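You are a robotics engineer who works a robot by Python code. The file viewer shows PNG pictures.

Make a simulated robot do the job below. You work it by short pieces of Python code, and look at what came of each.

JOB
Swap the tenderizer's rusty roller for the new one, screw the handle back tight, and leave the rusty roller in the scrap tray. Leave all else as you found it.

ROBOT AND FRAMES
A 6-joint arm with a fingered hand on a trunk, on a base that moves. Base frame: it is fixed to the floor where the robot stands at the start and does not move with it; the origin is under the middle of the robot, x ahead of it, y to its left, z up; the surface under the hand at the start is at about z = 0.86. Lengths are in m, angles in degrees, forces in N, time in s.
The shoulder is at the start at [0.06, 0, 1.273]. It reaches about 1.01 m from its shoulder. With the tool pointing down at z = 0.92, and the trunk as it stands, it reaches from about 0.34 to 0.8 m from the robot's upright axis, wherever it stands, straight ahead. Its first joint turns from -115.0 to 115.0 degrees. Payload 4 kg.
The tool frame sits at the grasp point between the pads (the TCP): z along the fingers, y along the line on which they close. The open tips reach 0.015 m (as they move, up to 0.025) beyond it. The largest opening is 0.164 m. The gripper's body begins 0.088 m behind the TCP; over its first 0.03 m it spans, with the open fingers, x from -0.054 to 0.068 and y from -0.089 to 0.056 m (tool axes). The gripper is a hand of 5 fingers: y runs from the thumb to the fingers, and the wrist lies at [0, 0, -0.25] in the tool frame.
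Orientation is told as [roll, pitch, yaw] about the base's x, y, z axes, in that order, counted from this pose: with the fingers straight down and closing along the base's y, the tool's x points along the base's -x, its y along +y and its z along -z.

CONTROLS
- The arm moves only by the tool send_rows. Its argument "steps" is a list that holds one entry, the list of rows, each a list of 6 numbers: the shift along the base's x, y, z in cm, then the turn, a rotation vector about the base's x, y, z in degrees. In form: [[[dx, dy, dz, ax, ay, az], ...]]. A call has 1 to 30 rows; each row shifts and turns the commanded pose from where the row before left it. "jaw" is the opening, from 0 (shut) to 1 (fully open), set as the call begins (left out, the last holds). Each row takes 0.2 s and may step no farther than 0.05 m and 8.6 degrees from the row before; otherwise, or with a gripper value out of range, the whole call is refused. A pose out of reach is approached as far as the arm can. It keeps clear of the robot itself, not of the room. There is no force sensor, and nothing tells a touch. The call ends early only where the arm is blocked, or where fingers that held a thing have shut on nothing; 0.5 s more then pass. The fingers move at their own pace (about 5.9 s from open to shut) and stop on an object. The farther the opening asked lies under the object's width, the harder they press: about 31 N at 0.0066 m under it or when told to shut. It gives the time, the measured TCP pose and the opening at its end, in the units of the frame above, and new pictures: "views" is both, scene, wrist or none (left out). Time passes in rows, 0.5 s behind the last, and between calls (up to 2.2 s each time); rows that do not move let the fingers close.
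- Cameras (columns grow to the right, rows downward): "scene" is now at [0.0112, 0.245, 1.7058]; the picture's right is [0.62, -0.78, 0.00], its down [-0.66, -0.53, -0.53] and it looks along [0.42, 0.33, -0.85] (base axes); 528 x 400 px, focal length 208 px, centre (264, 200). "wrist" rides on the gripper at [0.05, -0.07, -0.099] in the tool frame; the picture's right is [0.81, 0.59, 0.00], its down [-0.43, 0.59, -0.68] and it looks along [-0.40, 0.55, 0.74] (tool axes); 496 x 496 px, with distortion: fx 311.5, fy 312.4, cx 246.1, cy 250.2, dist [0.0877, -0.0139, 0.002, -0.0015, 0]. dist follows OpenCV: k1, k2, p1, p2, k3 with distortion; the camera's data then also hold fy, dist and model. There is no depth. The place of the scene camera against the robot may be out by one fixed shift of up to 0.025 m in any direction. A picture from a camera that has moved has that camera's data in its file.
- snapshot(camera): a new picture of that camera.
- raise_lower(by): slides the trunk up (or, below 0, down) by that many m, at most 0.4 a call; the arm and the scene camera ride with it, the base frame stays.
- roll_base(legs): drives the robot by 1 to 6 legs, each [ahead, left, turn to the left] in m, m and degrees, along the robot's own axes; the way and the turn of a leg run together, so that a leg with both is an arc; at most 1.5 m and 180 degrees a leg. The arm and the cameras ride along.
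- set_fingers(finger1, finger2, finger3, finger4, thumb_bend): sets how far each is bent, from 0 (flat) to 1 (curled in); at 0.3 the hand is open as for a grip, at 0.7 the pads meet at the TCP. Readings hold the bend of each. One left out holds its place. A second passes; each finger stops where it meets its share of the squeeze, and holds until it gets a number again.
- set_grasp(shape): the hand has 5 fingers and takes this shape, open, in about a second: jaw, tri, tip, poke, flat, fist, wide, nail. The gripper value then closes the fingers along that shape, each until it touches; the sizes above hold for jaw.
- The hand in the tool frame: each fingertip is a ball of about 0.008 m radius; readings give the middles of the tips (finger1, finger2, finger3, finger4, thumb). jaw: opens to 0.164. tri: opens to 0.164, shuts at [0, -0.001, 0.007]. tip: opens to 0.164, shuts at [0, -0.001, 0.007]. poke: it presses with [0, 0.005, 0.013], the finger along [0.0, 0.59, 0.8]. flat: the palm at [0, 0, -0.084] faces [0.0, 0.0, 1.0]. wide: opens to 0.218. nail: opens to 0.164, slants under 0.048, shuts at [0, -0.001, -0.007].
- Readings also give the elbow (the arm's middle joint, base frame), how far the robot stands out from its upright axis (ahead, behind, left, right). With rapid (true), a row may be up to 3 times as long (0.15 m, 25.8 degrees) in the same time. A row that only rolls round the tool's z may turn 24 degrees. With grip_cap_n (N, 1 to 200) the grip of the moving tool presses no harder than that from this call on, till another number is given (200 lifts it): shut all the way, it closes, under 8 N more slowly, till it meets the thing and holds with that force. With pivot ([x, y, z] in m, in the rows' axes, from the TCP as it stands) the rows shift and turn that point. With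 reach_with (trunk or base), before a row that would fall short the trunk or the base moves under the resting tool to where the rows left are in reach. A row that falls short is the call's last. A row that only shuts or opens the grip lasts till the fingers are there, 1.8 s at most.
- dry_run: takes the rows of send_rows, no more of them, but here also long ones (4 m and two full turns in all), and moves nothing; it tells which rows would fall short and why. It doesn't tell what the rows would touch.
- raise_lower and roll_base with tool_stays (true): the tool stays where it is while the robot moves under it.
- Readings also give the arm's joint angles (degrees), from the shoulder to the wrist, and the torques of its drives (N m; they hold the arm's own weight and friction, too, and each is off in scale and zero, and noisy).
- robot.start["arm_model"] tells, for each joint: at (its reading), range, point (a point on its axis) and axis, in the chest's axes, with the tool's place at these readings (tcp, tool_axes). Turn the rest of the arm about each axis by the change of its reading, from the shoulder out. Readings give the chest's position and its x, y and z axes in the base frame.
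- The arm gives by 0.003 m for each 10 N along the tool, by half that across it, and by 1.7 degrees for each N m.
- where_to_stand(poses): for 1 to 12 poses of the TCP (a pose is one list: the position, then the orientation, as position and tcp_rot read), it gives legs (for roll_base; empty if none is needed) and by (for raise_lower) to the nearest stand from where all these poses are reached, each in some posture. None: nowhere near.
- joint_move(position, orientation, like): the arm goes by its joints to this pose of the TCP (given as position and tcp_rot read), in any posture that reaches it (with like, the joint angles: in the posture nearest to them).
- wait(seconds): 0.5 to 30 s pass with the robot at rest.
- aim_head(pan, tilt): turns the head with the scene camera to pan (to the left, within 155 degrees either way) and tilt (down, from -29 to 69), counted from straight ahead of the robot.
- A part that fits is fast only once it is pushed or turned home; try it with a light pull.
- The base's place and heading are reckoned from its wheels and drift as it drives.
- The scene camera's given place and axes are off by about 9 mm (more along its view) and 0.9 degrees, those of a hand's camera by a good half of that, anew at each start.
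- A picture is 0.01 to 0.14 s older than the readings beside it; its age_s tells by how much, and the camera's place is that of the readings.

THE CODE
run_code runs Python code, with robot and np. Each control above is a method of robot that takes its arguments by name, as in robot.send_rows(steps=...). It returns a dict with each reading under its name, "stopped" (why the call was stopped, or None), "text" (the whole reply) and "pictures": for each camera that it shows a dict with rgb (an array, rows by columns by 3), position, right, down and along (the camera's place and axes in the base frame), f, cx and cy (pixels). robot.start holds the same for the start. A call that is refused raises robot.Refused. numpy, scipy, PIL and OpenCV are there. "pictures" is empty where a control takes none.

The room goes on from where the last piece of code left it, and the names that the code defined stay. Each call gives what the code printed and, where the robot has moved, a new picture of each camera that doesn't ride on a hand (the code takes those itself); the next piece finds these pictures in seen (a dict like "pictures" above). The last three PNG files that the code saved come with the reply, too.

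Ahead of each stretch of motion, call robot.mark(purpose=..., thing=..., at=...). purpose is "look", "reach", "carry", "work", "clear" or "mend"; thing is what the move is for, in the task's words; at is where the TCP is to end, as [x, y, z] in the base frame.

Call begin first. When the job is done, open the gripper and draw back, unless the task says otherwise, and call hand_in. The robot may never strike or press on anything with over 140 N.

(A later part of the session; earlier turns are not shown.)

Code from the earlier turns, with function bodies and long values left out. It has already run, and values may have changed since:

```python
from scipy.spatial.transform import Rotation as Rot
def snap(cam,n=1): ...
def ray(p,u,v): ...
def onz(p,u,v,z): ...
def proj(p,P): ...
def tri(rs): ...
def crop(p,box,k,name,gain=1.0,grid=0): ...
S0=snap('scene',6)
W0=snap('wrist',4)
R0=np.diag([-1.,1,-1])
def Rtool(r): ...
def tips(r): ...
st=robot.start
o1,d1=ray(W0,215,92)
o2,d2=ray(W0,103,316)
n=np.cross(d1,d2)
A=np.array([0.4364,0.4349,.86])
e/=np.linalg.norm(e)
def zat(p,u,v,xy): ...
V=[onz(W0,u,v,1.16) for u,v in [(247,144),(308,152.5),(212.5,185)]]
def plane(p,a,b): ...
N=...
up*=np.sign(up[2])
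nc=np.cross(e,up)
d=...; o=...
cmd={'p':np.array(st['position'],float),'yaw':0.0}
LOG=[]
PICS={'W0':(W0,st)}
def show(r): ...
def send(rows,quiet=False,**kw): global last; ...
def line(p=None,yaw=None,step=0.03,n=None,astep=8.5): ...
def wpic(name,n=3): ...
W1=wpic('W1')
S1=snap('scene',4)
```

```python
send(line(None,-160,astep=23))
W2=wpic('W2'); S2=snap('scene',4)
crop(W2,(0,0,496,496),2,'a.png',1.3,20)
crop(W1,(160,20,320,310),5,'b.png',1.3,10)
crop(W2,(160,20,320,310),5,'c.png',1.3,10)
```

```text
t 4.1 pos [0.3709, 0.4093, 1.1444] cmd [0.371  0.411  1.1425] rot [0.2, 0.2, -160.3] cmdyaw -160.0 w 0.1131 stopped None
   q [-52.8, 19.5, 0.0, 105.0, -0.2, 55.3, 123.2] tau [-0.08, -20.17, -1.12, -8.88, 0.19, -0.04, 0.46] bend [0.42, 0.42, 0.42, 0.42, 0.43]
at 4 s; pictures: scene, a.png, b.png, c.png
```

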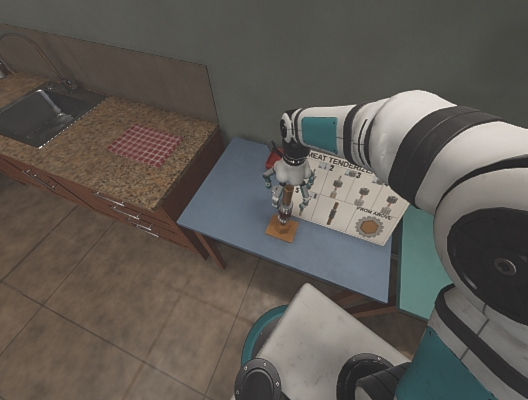

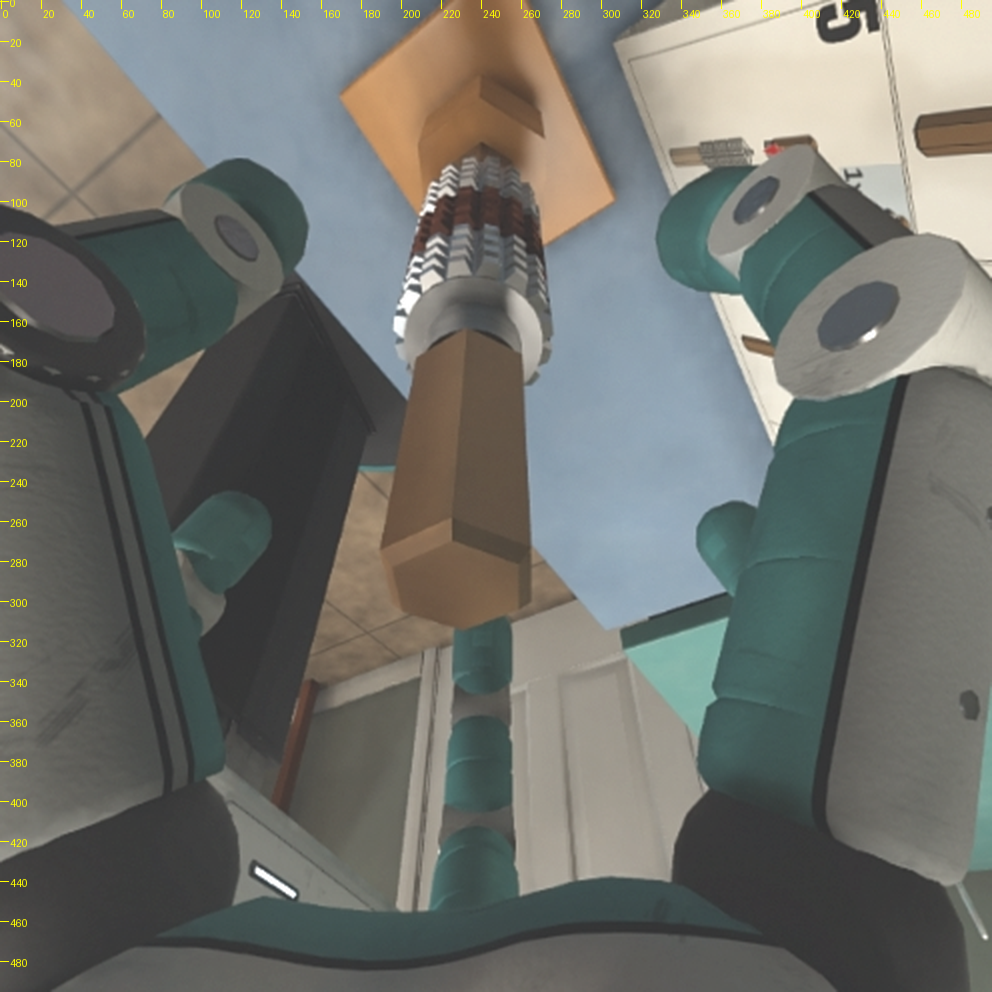

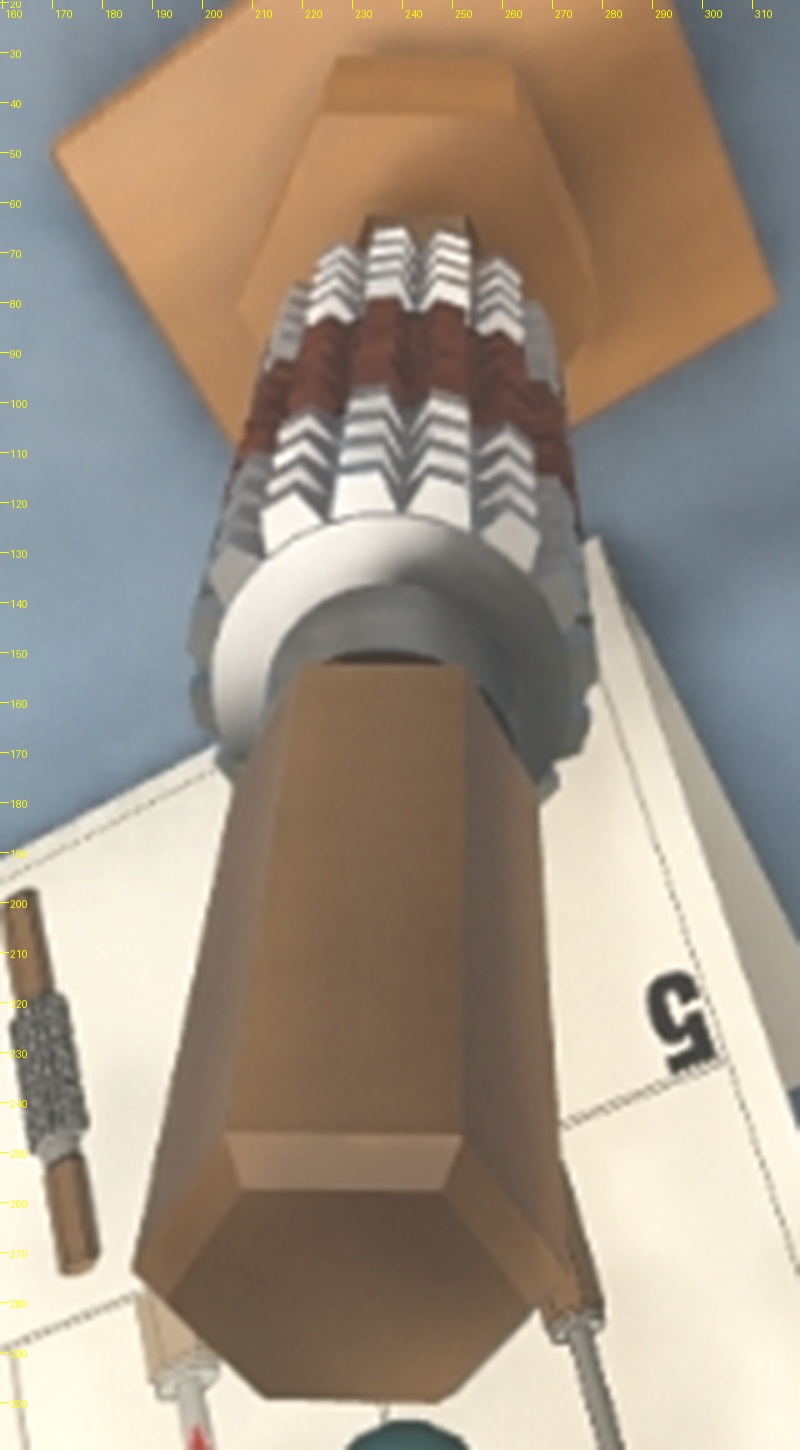

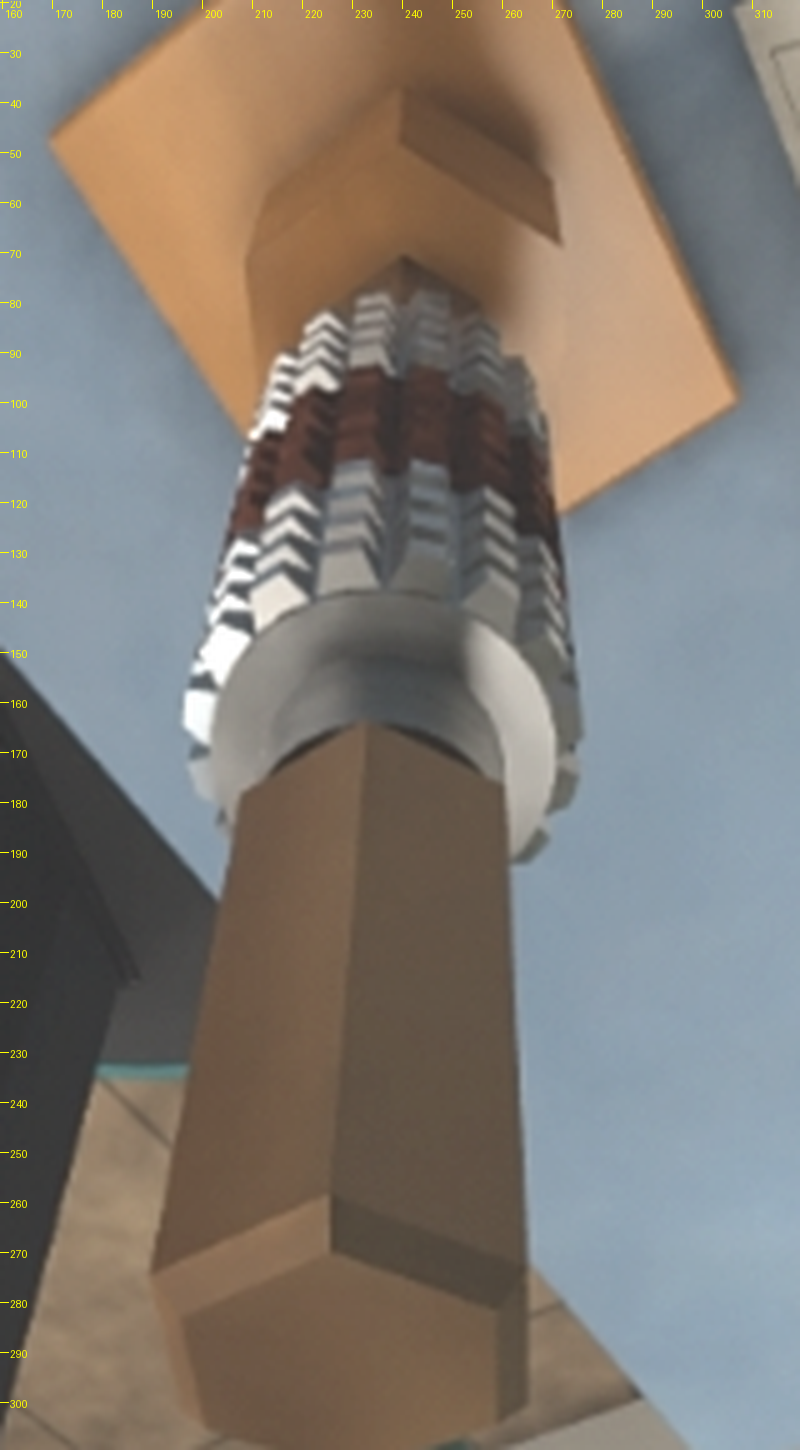

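```python
from scipy.optimize import least_squares
def corr(p,c,dn=None):
    M=np.array([p['right'],p['down'],p['along']]).T
    U,_,Vt=np.linalg.svd(M);M=U@Vt
    q=dict(p); q['position']=np.array(p['position'])+M@c[:3]
    M2=M@Rot.from_rotvec(c[3:6]).as_matrix()
    if dn is not None:
        q['position']=q['position']+dn[:3]; M2=Rot.from_rotvec(dn[3:]).as_matrix()@M2
    q['right'],q['down'],q['along']=M2.T
    return q
hexobs={'W0':{'A':{255:(247,144),195:(308,152.5),135:(322,200.5),315:(212.5,185)},'B':{255:(251,159),195:(302,166),315:(221,194.5)},'C':{255:(248,69),195:(287,75),315:(226,103)}},
'W1':{'A':{255:(186,273),195:(204.5,245.5),135:(252,246.5),75:(273.5,276)},'B':{195:(208,257.5),135:(248,257.5),255:(193.5,278.5),75:(267,280.5),315:(213,299),15:(247,300)},'C':{195:(219.5,152),135:(252.5,152.5),75:(267,177)},'D':{195:(224,42),135:(263,42),255:(207,80.5),75:(279,81)},'E':{195:(226.5,30.5),135:(262,30.5)}},
'W2':{'A':{75:(225.5,258.3),135:(189.5,274),15:(265,273.5),315:(265,300.5)},'B':{75:(225.5,270),135:(196,282.5),15:(259,281.5),315:(259,304),195:(201,304.5)},'C':{75:(233,164),135:(207.5,178),15:(260,176.5)},'D':{75:(239.5,48),15:(272,68.5),135:(208.5,71)},'E':{75:(240,36.5),15:(270,56),135:(212.5,58)}}}
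ptobs={'P1':{'W0':(337.5,18),'W2':(169.3,48)},'P3':{'W0':(176.5,24),'W2':(307.5,99.3)},'card':{'W1':(278.5,126.5),'W2':(306,21)}}
circ={'W0':[(219,90),(302.5,85),(260,41)],'W1':[(202,155),(237,122),(273.5,155),(212,131.5),(262,130)],'W2':[(201.5,168),(235,137.5),(271,168),(210,147.5),(261,146.5)]}
names=['W0','W1','W2']
def unpack(x):
    return dict(c=x[:6],ax=x[6:8],ph=x[8],rA=x[9],rB=x[10],rD=x[11],z=dict(zip('ABCDE',x[12:17])),pts=x[17:26].reshape(3,3),zr=x[26],rr=x[27],dn=x[28:].reshape(-1,6))
def res(x):
    u=unpack(x);out=[]
    cams={n:corr(PICS[n][0],u['c'],u['dn'][i]) for i,n in enumerate(names)}
    for n in names:
        for ring,ob in hexobs[n].items():
            r={'A':u['rA'],'C':u['rA'],'B':u['rB'],'D':u['rD'],'E':u['rD']}[ring]
            for a,uv in ob.items():
                t=np.radians(a)+u['ph']
                out+=list((proj(cams[n],[u['ax'][0]+r*np.cos(t),u['ax'][1]+r*np.sin(t),u['z'][ring]])[0]-uv)/0.5)
        for uv in circ[n]:
            out.append((np.linalg.norm(onz(cams[n],*uv,u['zr'])[:2]-u['ax'])-u['rr'])/0.0004)
    for i,(k,ob) in enumerate(ptobs.items()):
        for n,uv in ob.items(): out+=list((proj(cams[n],u['pts'][i])[0]-uv)/0.7)
    out+=list(u['c'][:3]/0.004)+list(u['c'][3:]/0.008)+list((u['dn']/[.0003,.0003,.0003,.002,.002,.002]).ravel())
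    return np.array(out)
x0=np.r_[np.zeros(6),.371,.411,0,.0167,.014,.04,1.16,1.163,1.085,.9,.866,.3,.456,.866,.43,.367,.866,.44,.43,.86,1.068,.022,np.zeros(18)]
sol=least_squares(res,x0,x_scale=0.001); U0=unpack(sol.x); sd=np.sqrt(np.diag(np.linalg.inv(sol.jac.T@sol.jac)))
print(U0); print('rms',np.sqrt(np.mean(sol.fun**2))); print(unpack(sd))
CC=U0['c']
```

```text
{'c': array([ 0.0038, -0.0068, -0.0059, -0.0105, -0.0112, -0.0058]), 'ax': array([0.3646, 0.4067]), 'ph': np.float64(0.011330808865819018), 'rA': np.float64(0.017008470045077717), 'rB': np.float64(0.014029686754306676), 'rD': np.float64(0.03421225964497586), 'z': {'A': np.float64(1.1598940730201102), 'B': np.float64(1.1629582532115588), 'C': np.float64(1.0873939030051054), 'D': np.float64(0.9126444274185658), 'E': np.float64(0.8651133821386765)}, 'pts': array([[0.3004, 0.4502, 0.8632],
       [0.4286, 0.3624, 0.8606],
       [0.4379, 0.4312, 0.8559]]), 'zr': np.float64(1.0652730128743353), 'rr': np.float64(0.021670232177623903), 'dn': array([[-0.0002,  0.    ,  0.    , -0.0006, -0.    ,  0.0002],
       [ 0.0002, -0.0002,  0.    , -0.0007, -0.0007, -0.0007],
       [ 0.    ,  0.0002, -0.0001, -0.0003, -0.    ,  0.0003]])}
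rms 0.7695307173182787
{'c': array([0.0006, 0.0029, 0.0031, 0.0029, 0.005 , 0.0054]), 'ax': array([0.0003, 0.0004]), 'ph': np.float64(0.007659523197005404), 'rA': np.float64(0.0003138735451172263), 'rB': np.float64(0.00025831189316022254), 'rD': np.float64(0.0007126987649335646), 'z': {'A': np.float64(0.004273389483621128), 'B': np.float64(0.004256741361031949), 'C': np.float64(0.004931021715500735), 'D': np.float64(0.00789431167087489), 'E': np.float64(0.00909198442712214)}, 'pts': array([[0.0017, 0.001 , 0.0092],
       [0.0015, 0.0014, 0.0094],
       [0.0017, 0.0009, 0.0099]]), 'zr': np.float64(0.005214585087233395), 'rr': np.float64(0.00042022199103262215), 'dn': array([[0.0003, 0.0003, 0.0003, 0.0016, 0.0016, 0.0018],
       [0.0003, 0.0003, 0.0002, 0.0013, 0.0014, 0.0018],
       [0.0003, 0.0003, 0.0002, 0.0015, 0.0014, 0.0018]])}
at 4 s; pictures: none, as the robot has not moved
```

```python
from PIL import ImageDraw
def overlay(p,curves,box,k,name,gain=1.3,grid=20):
    im=crop(p,box,k,name,gain,grid); d=ImageDraw.Draw(im)
    for P,col in curves:
        uv=proj(p,P)
        for u,v in uv:
            X=(u-box[0]+.5)*k;Y=(v-box[1]+.5)*k; d.ellipse([X-1,Y-1,X+1,Y+1],fill=col)
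    im.save(name)
def sphere(p,c,r):
    d=c-p['position'];L=np.linalg.norm(d);d=d/L;a=np.cross(d,[0,0,1.]);a/=np.linalg.norm(a);b=np.cross(d,a)
    t=np.linspace(0,2*np.pi,40); rr=r*L/np.sqrt(L*L-r*r)
    return np.vstack([c+rr*(np.outer(np.cos(t),a)+np.outer(np.sin(t),b)),c])
def ring(xy,z,r,n=48):
    t=np.linspace(0,2*np.pi,n,endpoint=False); return np.c_[xy[0]+r*np.cos(t),xy[1]+r*np.sin(t),np.full(n,z)]
for n,f in (('W0','a.png'),('W2','b.png')):
    p,r=PICS[n]; q=corr(p,CC)
    print(r['fingertips'], Rtool(r).T@(p['position']-np.array(r['position'])),Rtool(r).T@p['along'], r['chest position'],r['chest axes'])
    overlay(q,[(sphere(q,t,.008),'red') for t in tips(r)],(0,0,496,380),3,f)
```

```text
[[0.0852, -0.0276, 0.0067], [0.0533, 0.0732, 0.007], [-0.0526, 0.0727, 0.007], [-0.0865, -0.0284, 0.0073], [0.0003, -0.0897, 0.0062]] [ 0.0505 -0.0701 -0.0992] [-0.3986  0.5474  0.7359] [-0.0005, 0.0026, 1.2728] [[1.0, 0.0, -0.0008], [0.0, 1.0, -0.0024], [0.0008, 0.0024, 1.0]]
[[0.0621, -0.0201, 0.0067], [0.0379, 0.0538, 0.0074], [-0.0373, 0.0531, 0.0066], [-0.0619, -0.0205, 0.0069], [0.0002, -0.0647, 0.0058]] [ 0.0497 -0.0691 -0.0983] [-0.3997  0.5463  0.7361] [-0.0007, 0.0023, 1.2728] [[1.0, 0.0, -0.0007], [0.0, 1.0, -0.0022], [0.0007, 0.0022, 1.0]]
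at 4 s; pictures: a.png, b.png
```

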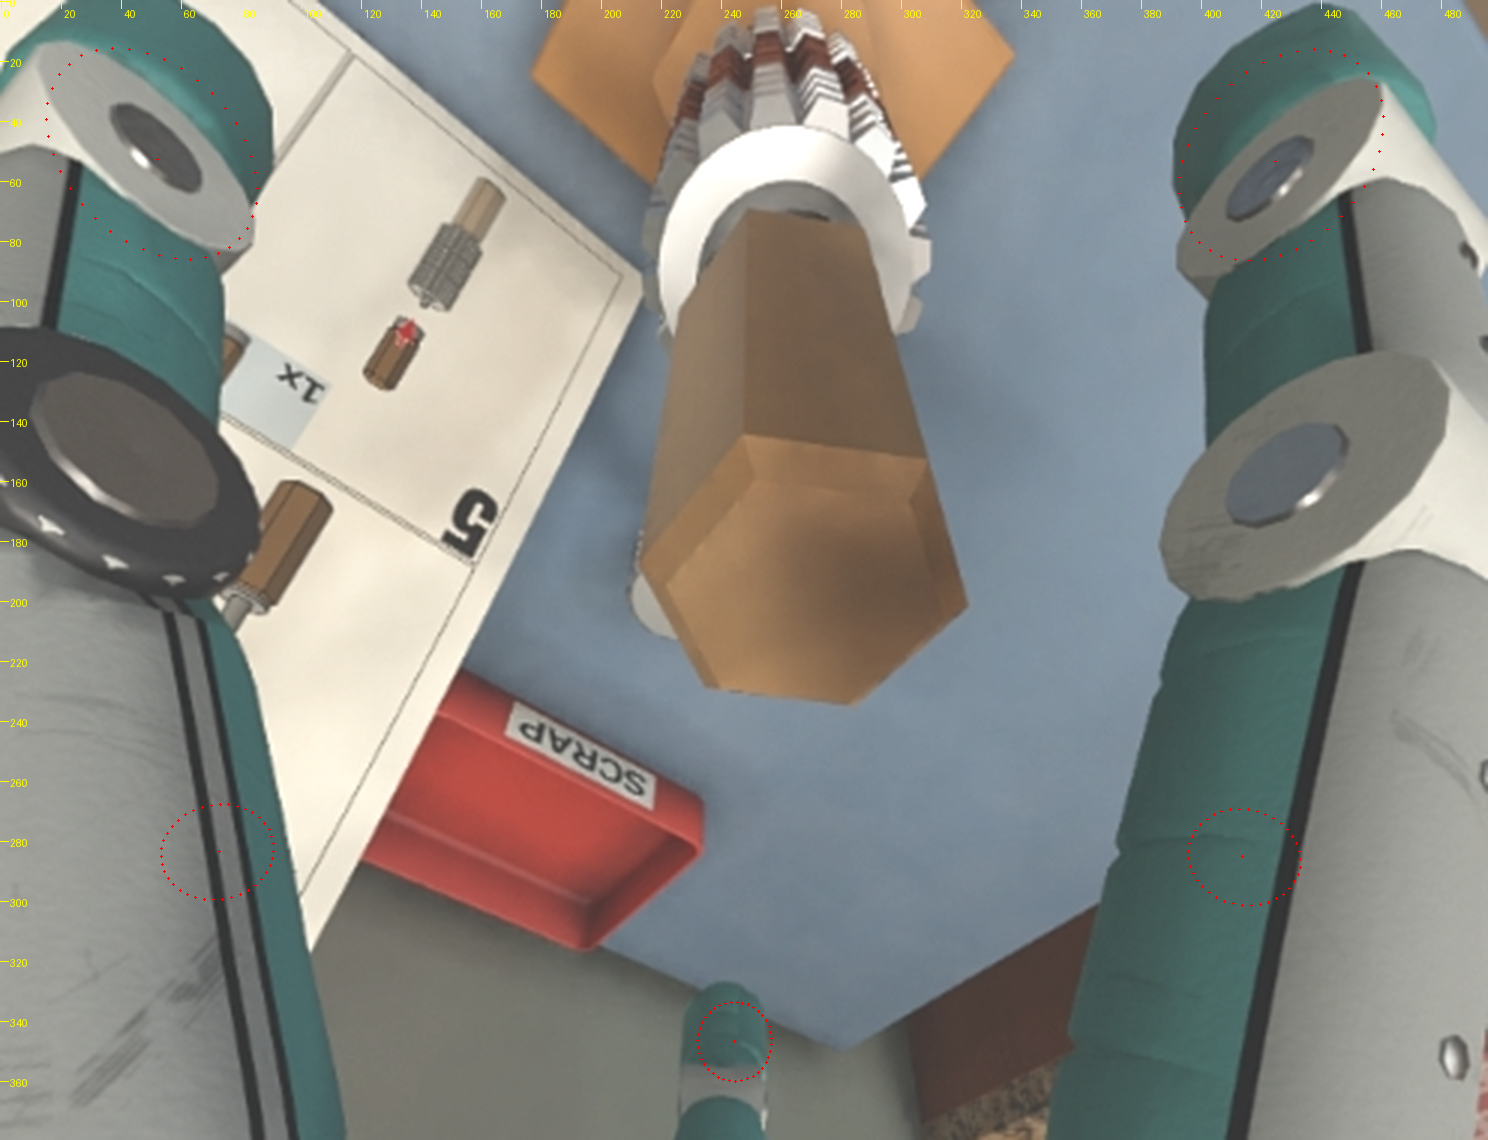

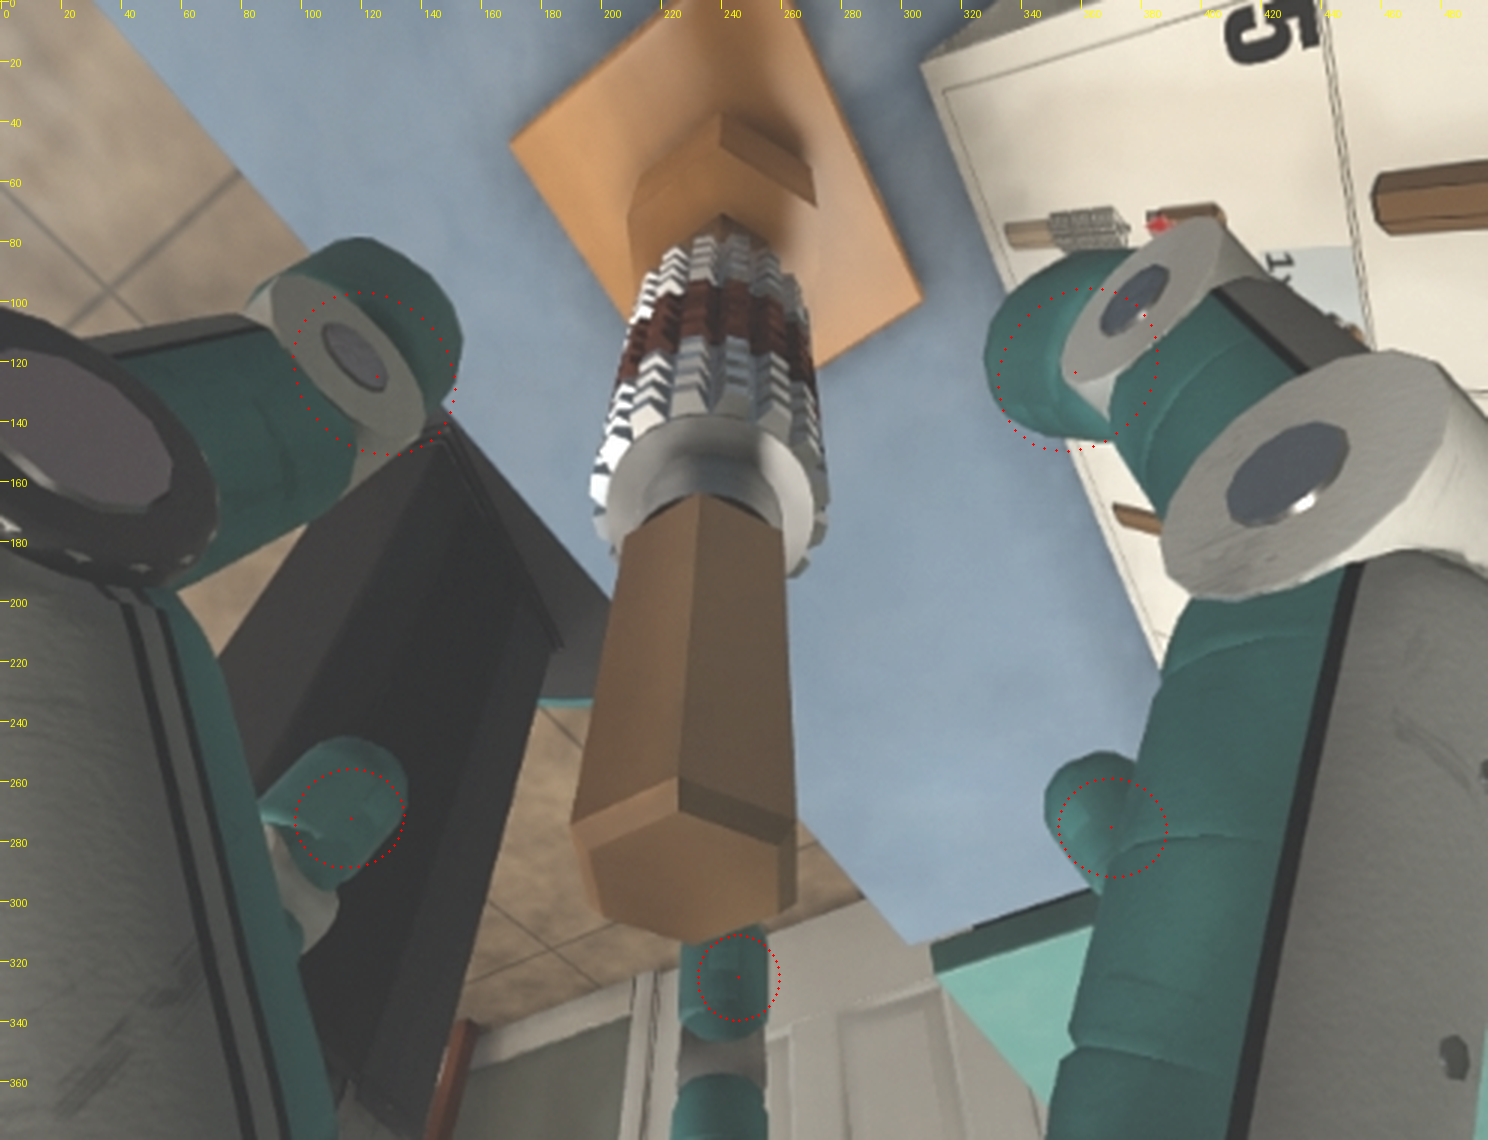

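```python
tipobs={'W2':{3:[(115,244.5),(135.5,262),(130,250),(103,250)],1:[(367,249),(347.5,268),(353,255)],4:[(153.5,113),(143,90)],0:[(327.5,118),(340,92),(340,140)]},
'W1':{2:[(240.5,303),(226,320),(255,320)]},'W0':{2:[(241,327),(227,343),(255,343)]}}
def camM(p):
    M=np.array([p['right'],p['down'],p['along']]).T; U,_,Vt=np.linalg.svd(M); return U@Vt
Mt=Rot.from_matrix([Rtool(PICS[n][1]).T@camM(PICS[n][0]) for n in names]).mean().as_matrix(); print(Mt.T)
ct=np.mean([Rtool(PICS[n][1]).T@(PICS[n][0]['position']-np.array(PICS[n][1]['position'])) for n in names],0);print(ct)
ct=np.array([0.0503,-0.0696,-0.099])
def toolpose(p):
    R=camM(p)@Mt.T; return p['position']-R@ct,R
for n in names:
    t,R=toolpose(PICS[n][0]); print(n,t,Rot.from_matrix(R@R0).as_euler('xyz',degrees=True),PICS[n][1]['position'],PICS[n][1]['tcp_rot'])
WT=dict(W0); WT['position']=ct; WT['right'],WT['down'],WT['along']=Mt.T
def res2(x):
    out=list(res(x[:-1])); q=corr(WT,x[:6])
    for n,ob in tipobs.items():
        for i,uvs in ob.items():
            c=np.array(PICS[n][1]['fingertips'][i])
            for uv in uvs:
                o,d=ray(q,*uv); out.append((np.linalg.norm(np.cross(c-o,d))-x[-1])/0.0007)
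    return np.array(out)
sol2=least_squares(res2,np.r_[sol.x,.0085],x_scale=0.001); U1=unpack(sol2.x[:-1]); sd=np.sqrt(np.diag(np.linalg.inv(sol2.jac.T@sol2.jac)))
print(U1,sol2.x[-1]); print('rms',np.sqrt(np.mean(sol2.fun**2)),sol2.fun[-18:]); print(sd[:17])
CC=U1['c']
```

```text
[[ 0.808   0.5892  0.0003]
 [-0.4335  0.5949 -0.6769]
 [-0.399   0.5468  0.736 ]]
[ 0.0505 -0.0698 -0.0985]
W0 [0.3966 0.4352 1.1427] [-0.0236  0.1734  0.0389] [0.3968, 0.4356, 1.1425] [-0.1, 0.1, 0.1]
W1 [0.37   0.41   1.1435] [ -0.004   -0.1864 -67.6862] [0.3709, 0.4093, 1.1444] [0.0, -0.2, -67.7]
W2 [0.3704 0.4087 1.1437] [   0.1275    0.1128 -160.253 ] [0.3709, 0.4093, 1.1444] [0.2, 0.2, -160.3]
{'c': array([ 0.0029, -0.0027, -0.0064, -0.01  , -0.0005, -0.0166]), 'ax': array([0.3653, 0.4071]), 'ph': np.float64(0.02610570886080965), 'rA': np.float64(0.016509861898167857), 'rB': np.float64(0.013617794572058216), 'rD': np.float64(0.033263633425151214), 'z': {'A': np.float64(1.1653554699730402), 'B': np.float64(1.1683340946954708), 'C': np.float64(1.094883809836847), 'D': np.float64(0.9249050428136503), 'E': np.float64(0.8785099511268695)}, 'pts': array([[0.3021, 0.4485, 0.8762],
       [0.4281, 0.3649, 0.8739],
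       [0.4362, 0.432 , 0.8698]]), 'zr': np.float64(1.0734002988903746), 'rr': np.float64(0.02105138079096343), 'dn': array([[-0.0003, -0.0001, -0.    , -0.001 , -0.0002,  0.0002],
       [ 0.0004, -0.0004,  0.0001, -0.0013, -0.0014, -0.001 ],
       [-0.0001,  0.0004, -0.0001,  0.0004,  0.0003, -0.0006]])} 0.008925516782469224
rms 0.8114886415041176 [ 0.2951  0.617   0.597  -0.9332  0.9479 -0.5575 -0.1571 -0.3806  0.5287  0.1795  0.2328 -0.3759 -0.0325  1.5734 -2.2599 -1.1117  0.7061  0.1308]
[0.0003 0.0006 0.0008 0.0028 0.0022 0.0024 0.0002 0.0003 0.004  0.0001 0.0001 0.0004 0.0006 0.0006 0.0009 0.0031 0.0041]
at 4 s; pictures: none, as the robot has not moved
```

```python
AX=np.array([0.365,0.4069])
robot.mark(purpose='reach',thing='top handle of the tenderizer',at=[0.365,0.407,1.141])
send(line([0.3654,0.4084,1.140],-199.5)+[[0]*6]*3,jaw=0.32)
W3=wpic('W3')
def hexpts(ax,ph,r,z):
    t=np.radians(15+60*np.arange(6))+ph; return np.c_[ax[0]+r*np.cos(t),ax[1]+r*np.sin(t),np.full(6,z)]
q=corr(W3,CC); print(toolpose(W3)[0],last['fingertips'])
overlay(q,[(hexpts(U1['ax'],U1['ph'],U1['rA'],U1['z']['A']),'red'),(hexpts(U1['ax'],U1['ph'],U1['rA'],U1['z']['C']),'red'),(ring(U1['ax'],U1['zr'],U1['rr']),'blue')],(90,20,390,350),4,'a.png')
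```

```text
t 6.1 pos [0.3655, 0.4071, 1.1414] cmd [0.3654 0.4084 1.14  ] rot [0.2, 0.2, 160.7] cmdyaw -199.5 w 0.0529 stopped None
   q [-53.2, 19.1, 0.0, 106.1, -0.1, 54.9, 162.6] tau [0.22, -19.75, -1.41, -9.59, 0.19, 0.0, 0.43] bend [0.58, 0.58, 0.58, 0.58, 0.57]
[0.3647 0.4059 1.1429] [[0.0318, -0.0099, 0.0059], [0.0203, 0.0273, 0.0059], [-0.0198, 0.027, 0.0057], [-0.031, -0.0107, 0.0057], [0.0004, -0.0328, 0.0061]]
at 6 s; pictures: scene, a.png
```

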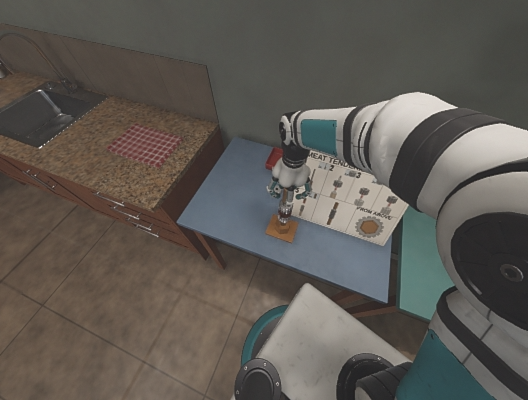

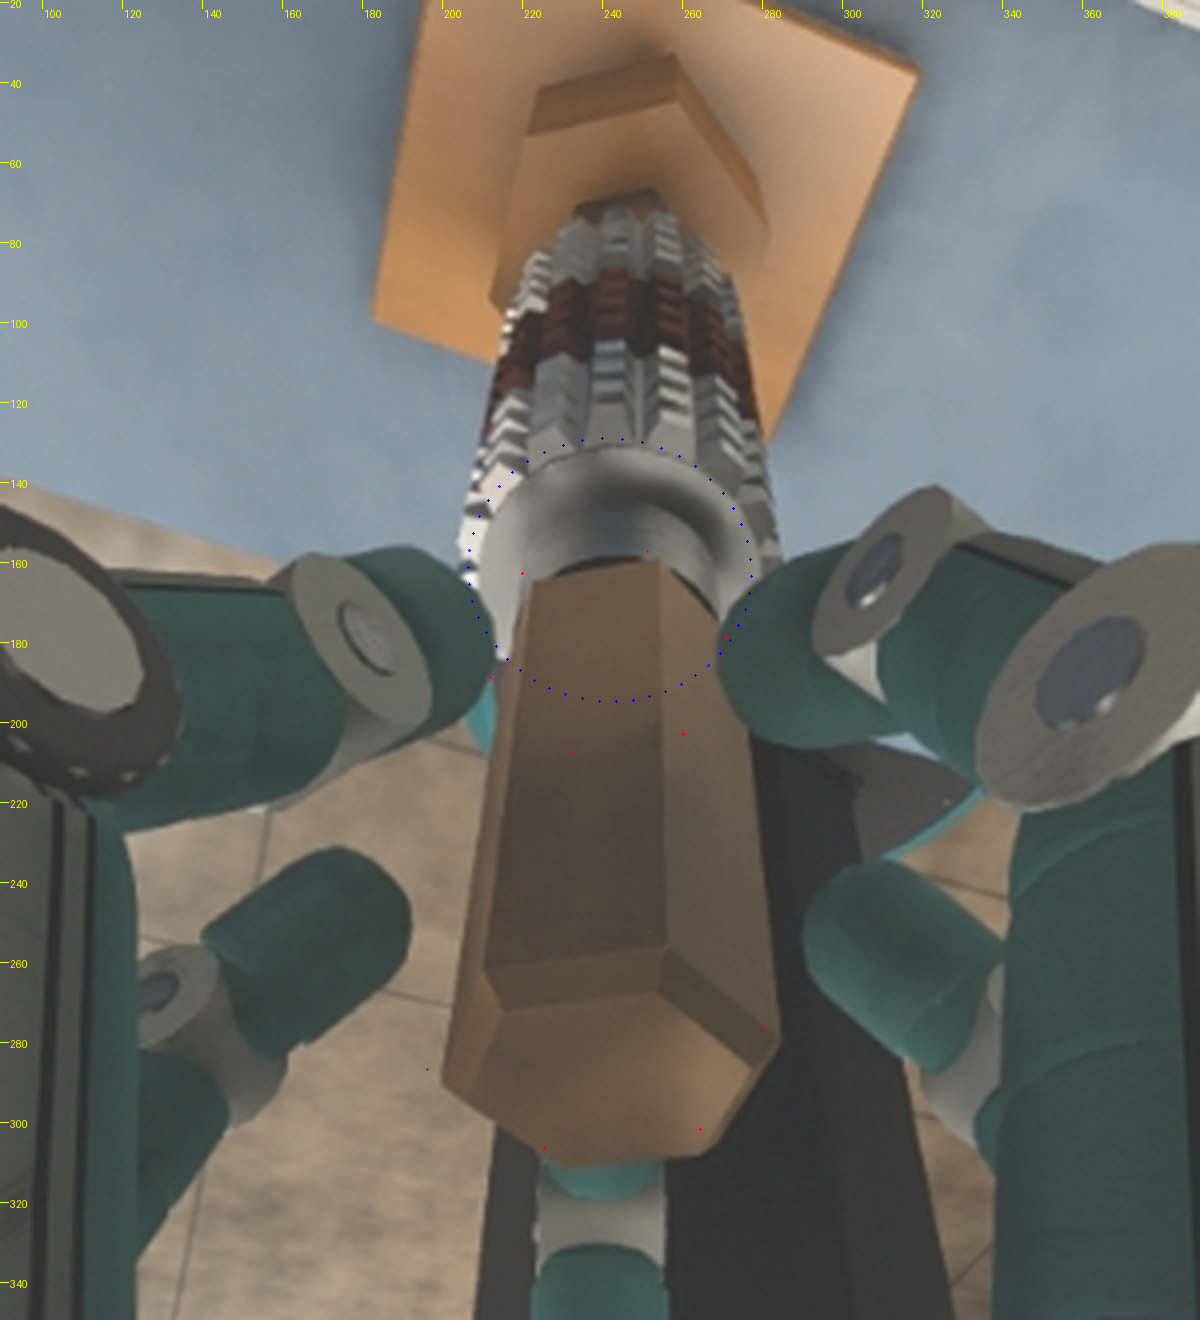

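```python
hexobs['W3']={'A':{75:(210.5,261.5),15:(256,255.5),315:(284.5,279.5),135:(199.7,290.5)},'B':{75:(216,272),15:(254,267),315:(278,286.5),255:(265,308),195:(229.5,311)},'C':{75:(222.5,165),15:(254,159.5)},'D':{75:(221,53),15:(259,44.5),315:(282,76)},'E':{75:(224,41.5),15:(258,33)}}
ptobs['P1']['W3']=(182.5,99); ptobs['P3']['W3']=(319.5,37.5); circ['W3']=[(209,160),(244,130.5),(279.5,160)]
names=['W0','W1','W2','W3']
CMD={'W0':(np.array(st['position']),0),'W1':(np.array([.371,.411,1.1425]),-68),'W2':(np.array([.371,.411,1.1425]),-160),'W3':(cmd['p'].copy(),cmd['yaw'])}
def camfrom(t,R,c=None):
    q=corr(WT,CC if c is None else c); q['position']=t+R@q['position']
    for k in('right','down','along'): q[k]=R@q[k]
    return q
def meas(n):
    p,r=PICS[n]; t,R=toolpose(p)
    return (t+np.array(r['position']))/2,Rot.from_matrix([R,Rtool(r)]).mean().as_matrix()
def res3(x):
    u=unpack(x[:-4]);out=[];cams={};off=x[-4:-1]
    for i,n in enumerate(names):
        t,R=meas(n); t=t+u['dn'][i,:3]; R=Rot.from_rotvec(u['dn'][i,3:]).as_matrix()@R
        cams[n]=camfrom(t,R,u['c'])
        if i>0: out+=list((t-CMD[n][0]-off)/0.0003)
    for n in names:
        for rg,ob in hexobs[n].items():
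            r={'A':u['rA'],'C':u['rA'],'B':u['rB'],'D':u['rD'],'E':u['rD']}[rg]
            for a,uv in ob.items():
                t=np.radians(a)+u['ph']
                out+=list((proj(cams[n],[u['ax'][0]+r*np.cos(t),u['ax'][1]+r*np.sin(t),u['z'][rg]])[0]-uv)/0.5)
        for uv in circ[n]:
            out.append((np.linalg.norm(onz(cams[n],*uv,u['zr'])[:2]-u['ax'])-u['rr'])/0.0004)
    for i,(k,ob) in enumerate(ptobs.items()):
        for n,uv in ob.items(): out+=list((proj(cams[n],u['pts'][i])[0]-uv)/0.7)
    out+=list(u['c'][:3]/0.004)+list(u['c'][3:]/0.008)+list((u['dn']/[.0006,.0006,.0006,.0015,.0015,.0015]).ravel())
    q=corr(WT,x[:6])
    for n,ob in tipobs.items():
        for i,uvs in ob.items():
            c=np.array(PICS[n][1]['fingertips'][i])
            for uv in uvs:
                o,d=ray(q,*uv); out.append((np.linalg.norm(np.cross(c-o,d))-x[-1])/0.001)
    return np.array(out)
tipobs['W3']={3:[(174,231),(192.5,250),(187,236)],1:[(306,234),(290.5,252),(295,240)],4:[(213.5,180)],0:[(269,184),(280,203)]}
sol3=least_squares(res3,np.r_[sol2.x[:-1],np.zeros(9),.0085],x_scale=0.001); U2=unpack(sol3.x[:-4]); sd=np.sqrt(np.diag(np.linalg.inv(sol3.jac.T@sol3.jac)))
print(U2,sol3.x[-4:]); print('rms',np.sqrt(np.mean(sol3.fun**2))); print(sd[:17])
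CC=U2['c']
t,R=meas('W3'); t=t+U2['dn'][3,:3]; print('tool',t,'axis-tool',U2['ax']-t[:2])
```

```text
{'c': array([ 0.0028, -0.0026, -0.0062, -0.0101, -0.0008, -0.0171]), 'ax': array([0.3657, 0.4069]), 'ph': np.float64(0.027232898678194374), 'rA': np.float64(0.01653477297632037), 'rB': np.float64(0.01366671324323923), 'rD': np.float64(0.03328632682036048), 'z': {'A': np.float64(1.1655586999240615), 'B': np.float64(1.1685291306373407), 'C': np.float64(1.0950840292175512), 'D': np.float64(0.9235749210559582), 'E': np.float64(0.877961232013452)}, 'pts': array([[0.3026, 0.4484, 0.8759],
       [0.4287, 0.3648, 0.8743],
       [0.4368, 0.4319, 0.8688]]), 'zr': np.float64(1.073365576320371), 'rr': np.float64(0.021073690512421674), 'dn': array([[-0.0003, -0.0008,  0.0004, -0.    ,  0.0001, -0.    ],
       [ 0.0003, -0.0003,  0.    , -0.0002, -0.0002, -0.0001],
       [ 0.0003,  0.0005,  0.    ,  0.0002,  0.0005,  0.0003],
       [-0.0003,  0.0006, -0.0004, -0.0003,  0.0003, -0.0001]])} [-0.0003 -0.0015  0.0016  0.0088]
rms 0.7650602799964401
[0.0004 0.0006 0.0011 0.0028 0.0027 0.0029 0.0003 0.0003 0.0044 0.0001 0.0001 0.0004 0.0007 0.0007 0.0009 0.003  0.0041]
tool [0.3648 0.4071 1.1418] axis-tool [ 0.0009 -0.0002]
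at 6 s; pictures: none, as the robot has not moved
```

```python
AXC=np.array([0.3662,0.4083])
send(line([*AXC,1.140])+[[0]*6]*2,jaw=0.0)
W4=wpic('W4'); print(last['fingertips'])
crop(W4,(90,20,390,350),4,'a.png',1.3,20)
```

```text
t 8.7 pos [0.3642, 0.4068, 1.1415] cmd [0.3662 0.4083 1.14  ] rot [0.2, 0.2, 160.7] cmdyaw -199.5 w 0.0255 stopped None
   q [-53.1, 19.1, 0.0, 106.2, -0.1, 54.8, 162.5] tau [-0.12, -22.67, -1.26, -10.97, 0.12, 0.01, 0.45] bend [0.65, 0.64, 0.64, 0.64, 0.64]
[[0.0181, -0.006, 0.0062], [0.0114, 0.0167, 0.005], [-0.0119, 0.0183, 0.0057], [-0.0197, -0.0075, 0.0063], [0.0001, -0.0189, 0.0063]]
at 9 s; pictures: scene, a.png
```

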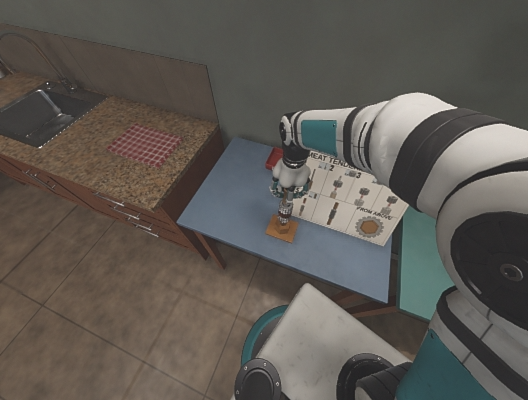

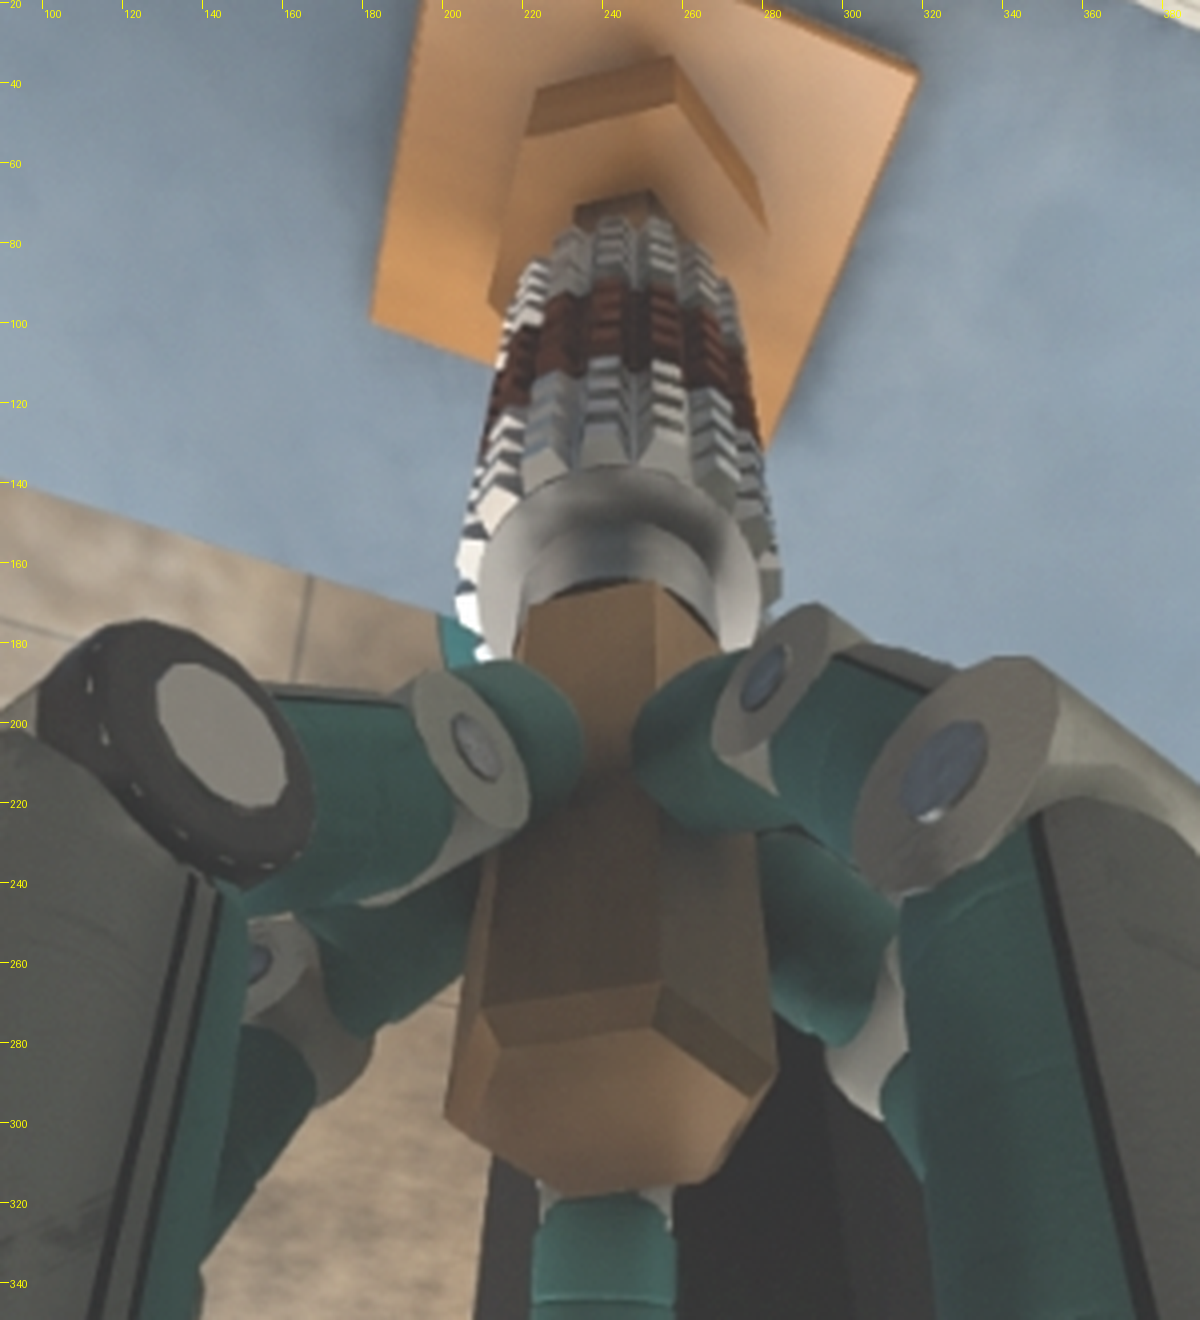

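```python
HX=dict(rA=U2['rA'],rB=U2['rB'],hB=U2['z']['B']-U2['z']['A'],hC=U2['z']['C']-U2['z']['A'])
def handcam(yaw=0):  # camera in a frame with origin at the TCP, base-like axes
    return camfrom(np.zeros(3),Rot.from_euler('z',yaw,degrees=True).as_matrix()@R0)
def hexP(x,rg,a):
    r=HX['rB'] if rg=='B' else HX['rA']; h={'A':0,'B':HX['hB'],'C':HX['hC']}[rg]; t=np.radians(a)+x[5]
    return np.array([x[0]+r*np.cos(t)+x[3]*h,x[1]+r*np.sin(t)+x[4]*h,x[2]+h-x[3]*r*np.cos(t)-x[4]*r*np.sin(t)])
def fithex(ob,yaw):
    q=handcam(yaw)
    f=lambda x:np.concatenate([proj(q,hexP(x,rg,a))[0]-uv for rg in ob for a,uv in ob[rg].items()])
    s=least_squares(f,[0,0,.025,0,0,0],x_scale=.001); x=s.x
    print('A centre mm',x[:3]*1000,'tilt deg',np.degrees(x[3:5]),'ph',np.degrees(x[5]),'at tips',(x[:2]+x[3:5]*(-.006-x[2]))*1000,'rms',np.sqrt(np.mean(s.fun**2)))
    return x
x3=fithex({k:hexobs['W3'][k] for k in 'ABC'},-199.3)
ob4={'A':{75:(209.7,271),15:(254.3,264.3),315:(284,287),135:(200,298)},'B':{75:(214.5,281),15:(252.3,276),315:(277.5,294),255:(266,315),195:(230,318.5)},'C':{75:(221.5,170.5),15:(253,164.7)}}
x4=fithex(ob4,-199.3)
Rz=Rot.from_euler('z',-199.3,degrees=True).as_matrix()@R0
T=np.array(last['fingertips'])@Rz.T; print(T*1000)
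c=x4[:2]+x4[3:5]*(-.006-x4[2]); ns=np.radians(45+60*np.arange(6))+x4[5]
print(((T[:,:2]-c)@np.array([np.cos(ns),np.sin(ns)])).max(1)*1000)
q=handcam(-199.3); q['rgb']=W4['rgb']
overlay(q,[(sphere(q,t,.0088),'red') for t in T],(90,20,390,350),4,'a.png')
print(toolpose(W4)[0])
```

```text
A centre mm [ 1.0546 -0.2464 23.9228] tilt deg [ 0.3735 -0.2291] ph 1.2266172291132955 at tips [ 0.8596 -0.1267] rms 0.37865067391112994
A centre mm [-1.0816 -1.6366 25.6444] tilt deg [-0.1033 -0.5014] ph 2.8382167425803067 at tips [-1.0245 -1.3596] rms 0.487577754301957
[[ 19.0659  -0.3195  -6.2   ]
 [  5.2397 -19.5293  -5.    ]
 [-17.2796 -13.3384  -5.7   ]
 [-16.114   13.5896  -6.3   ]
 [  6.3411  17.8048  -6.3   ]]
[19.4204 19.2151 19.7902 18.853  19.1497]
[0.3654 0.4068 1.1412]
at 9 s; pictures: a.png
```

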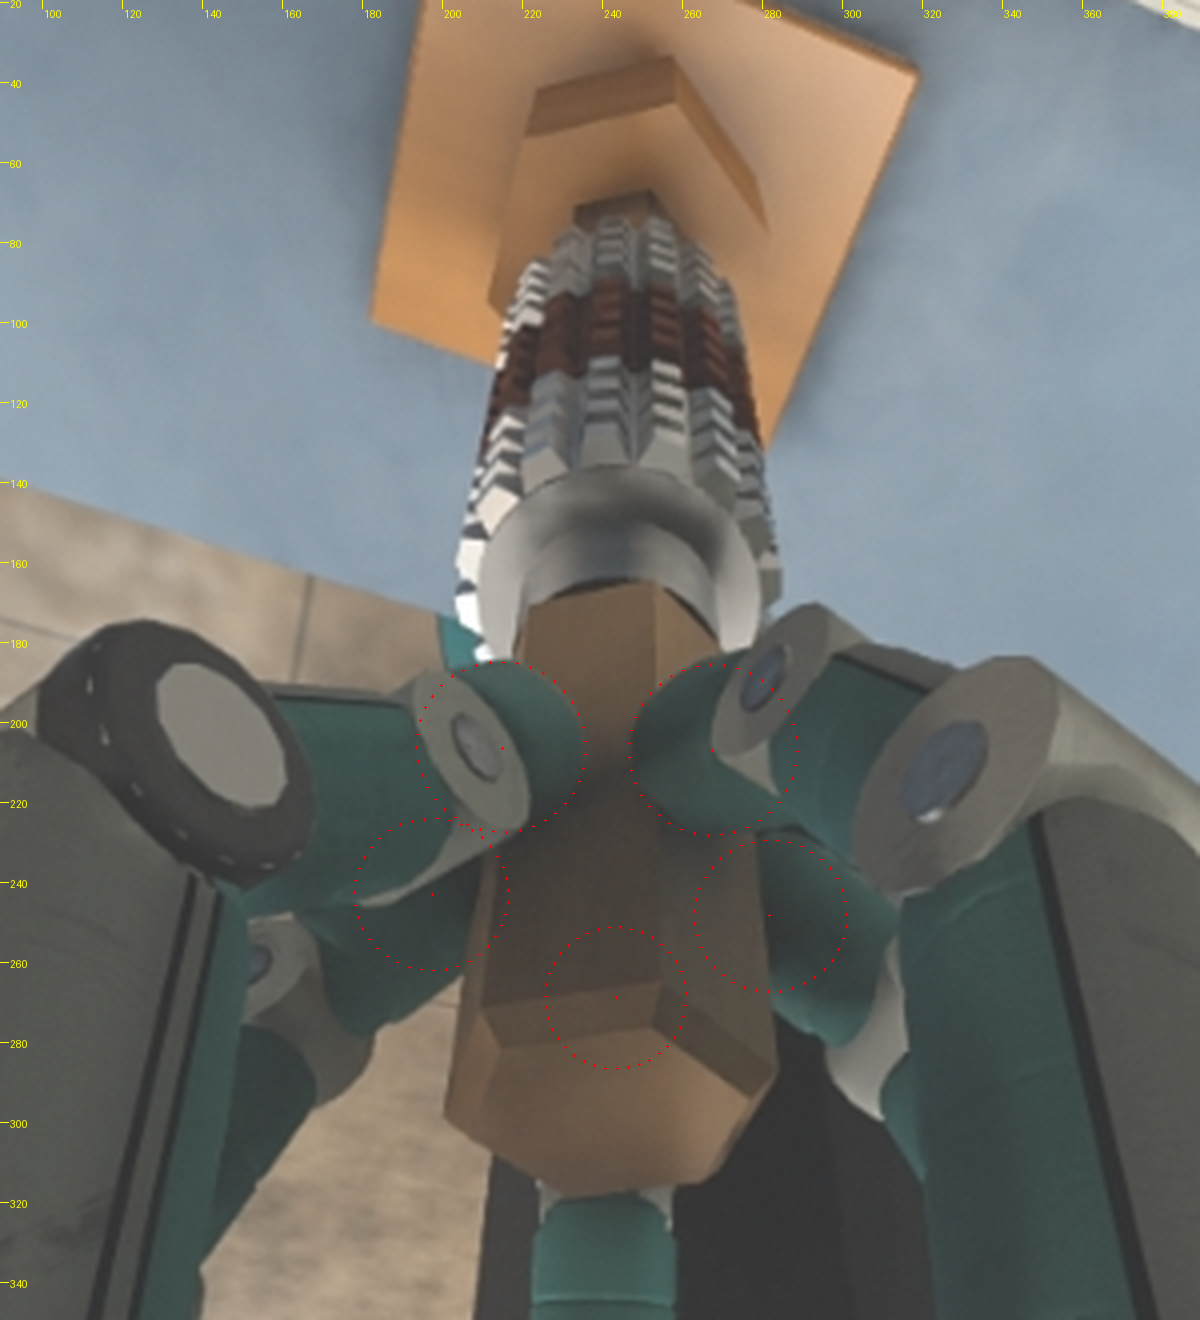

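```python
robot.mark(purpose='work',thing='unscrew the top handle',at=[0.366,0.407,1.142])
send([[0,0,0,0,0,a] for a in (4,8,12,12,12,12)])
W5=wpic('W5'); print(last['fingertips']); S5=snap('scene',4)
crop(W5,(90,0,390,330),4,'a.png',1.3,20)
crop(S5,(240,130,330,250),8,'b.png',1.4,10)
```

```text
t 10.4 pos [0.364, 0.4063, 1.1414] cmd [0.3662 0.4083 1.14  ] rot [-0.1, -0.3, -139.5] cmdyaw -139.5 w 0.0251 stopped None
   q [-52.9, 19.0, 0.0, 106.3, 0.2, 54.8, 102.2] tau [-0.09, -22.67, -1.04, -11.31, 0.19, 0.05, 0.48] bend [0.66, 0.65, 0.64, 0.65, 0.64]
[[0.015, -0.0113, 0.0057], [0.0162, 0.0125, 0.0046], [-0.0077, 0.0212, 0.0048], [-0.0212, -0.0011, 0.0065], [0.0002, -0.0166, 0.006]]
at 10 s; pictures: scene, a.png, b.png
```

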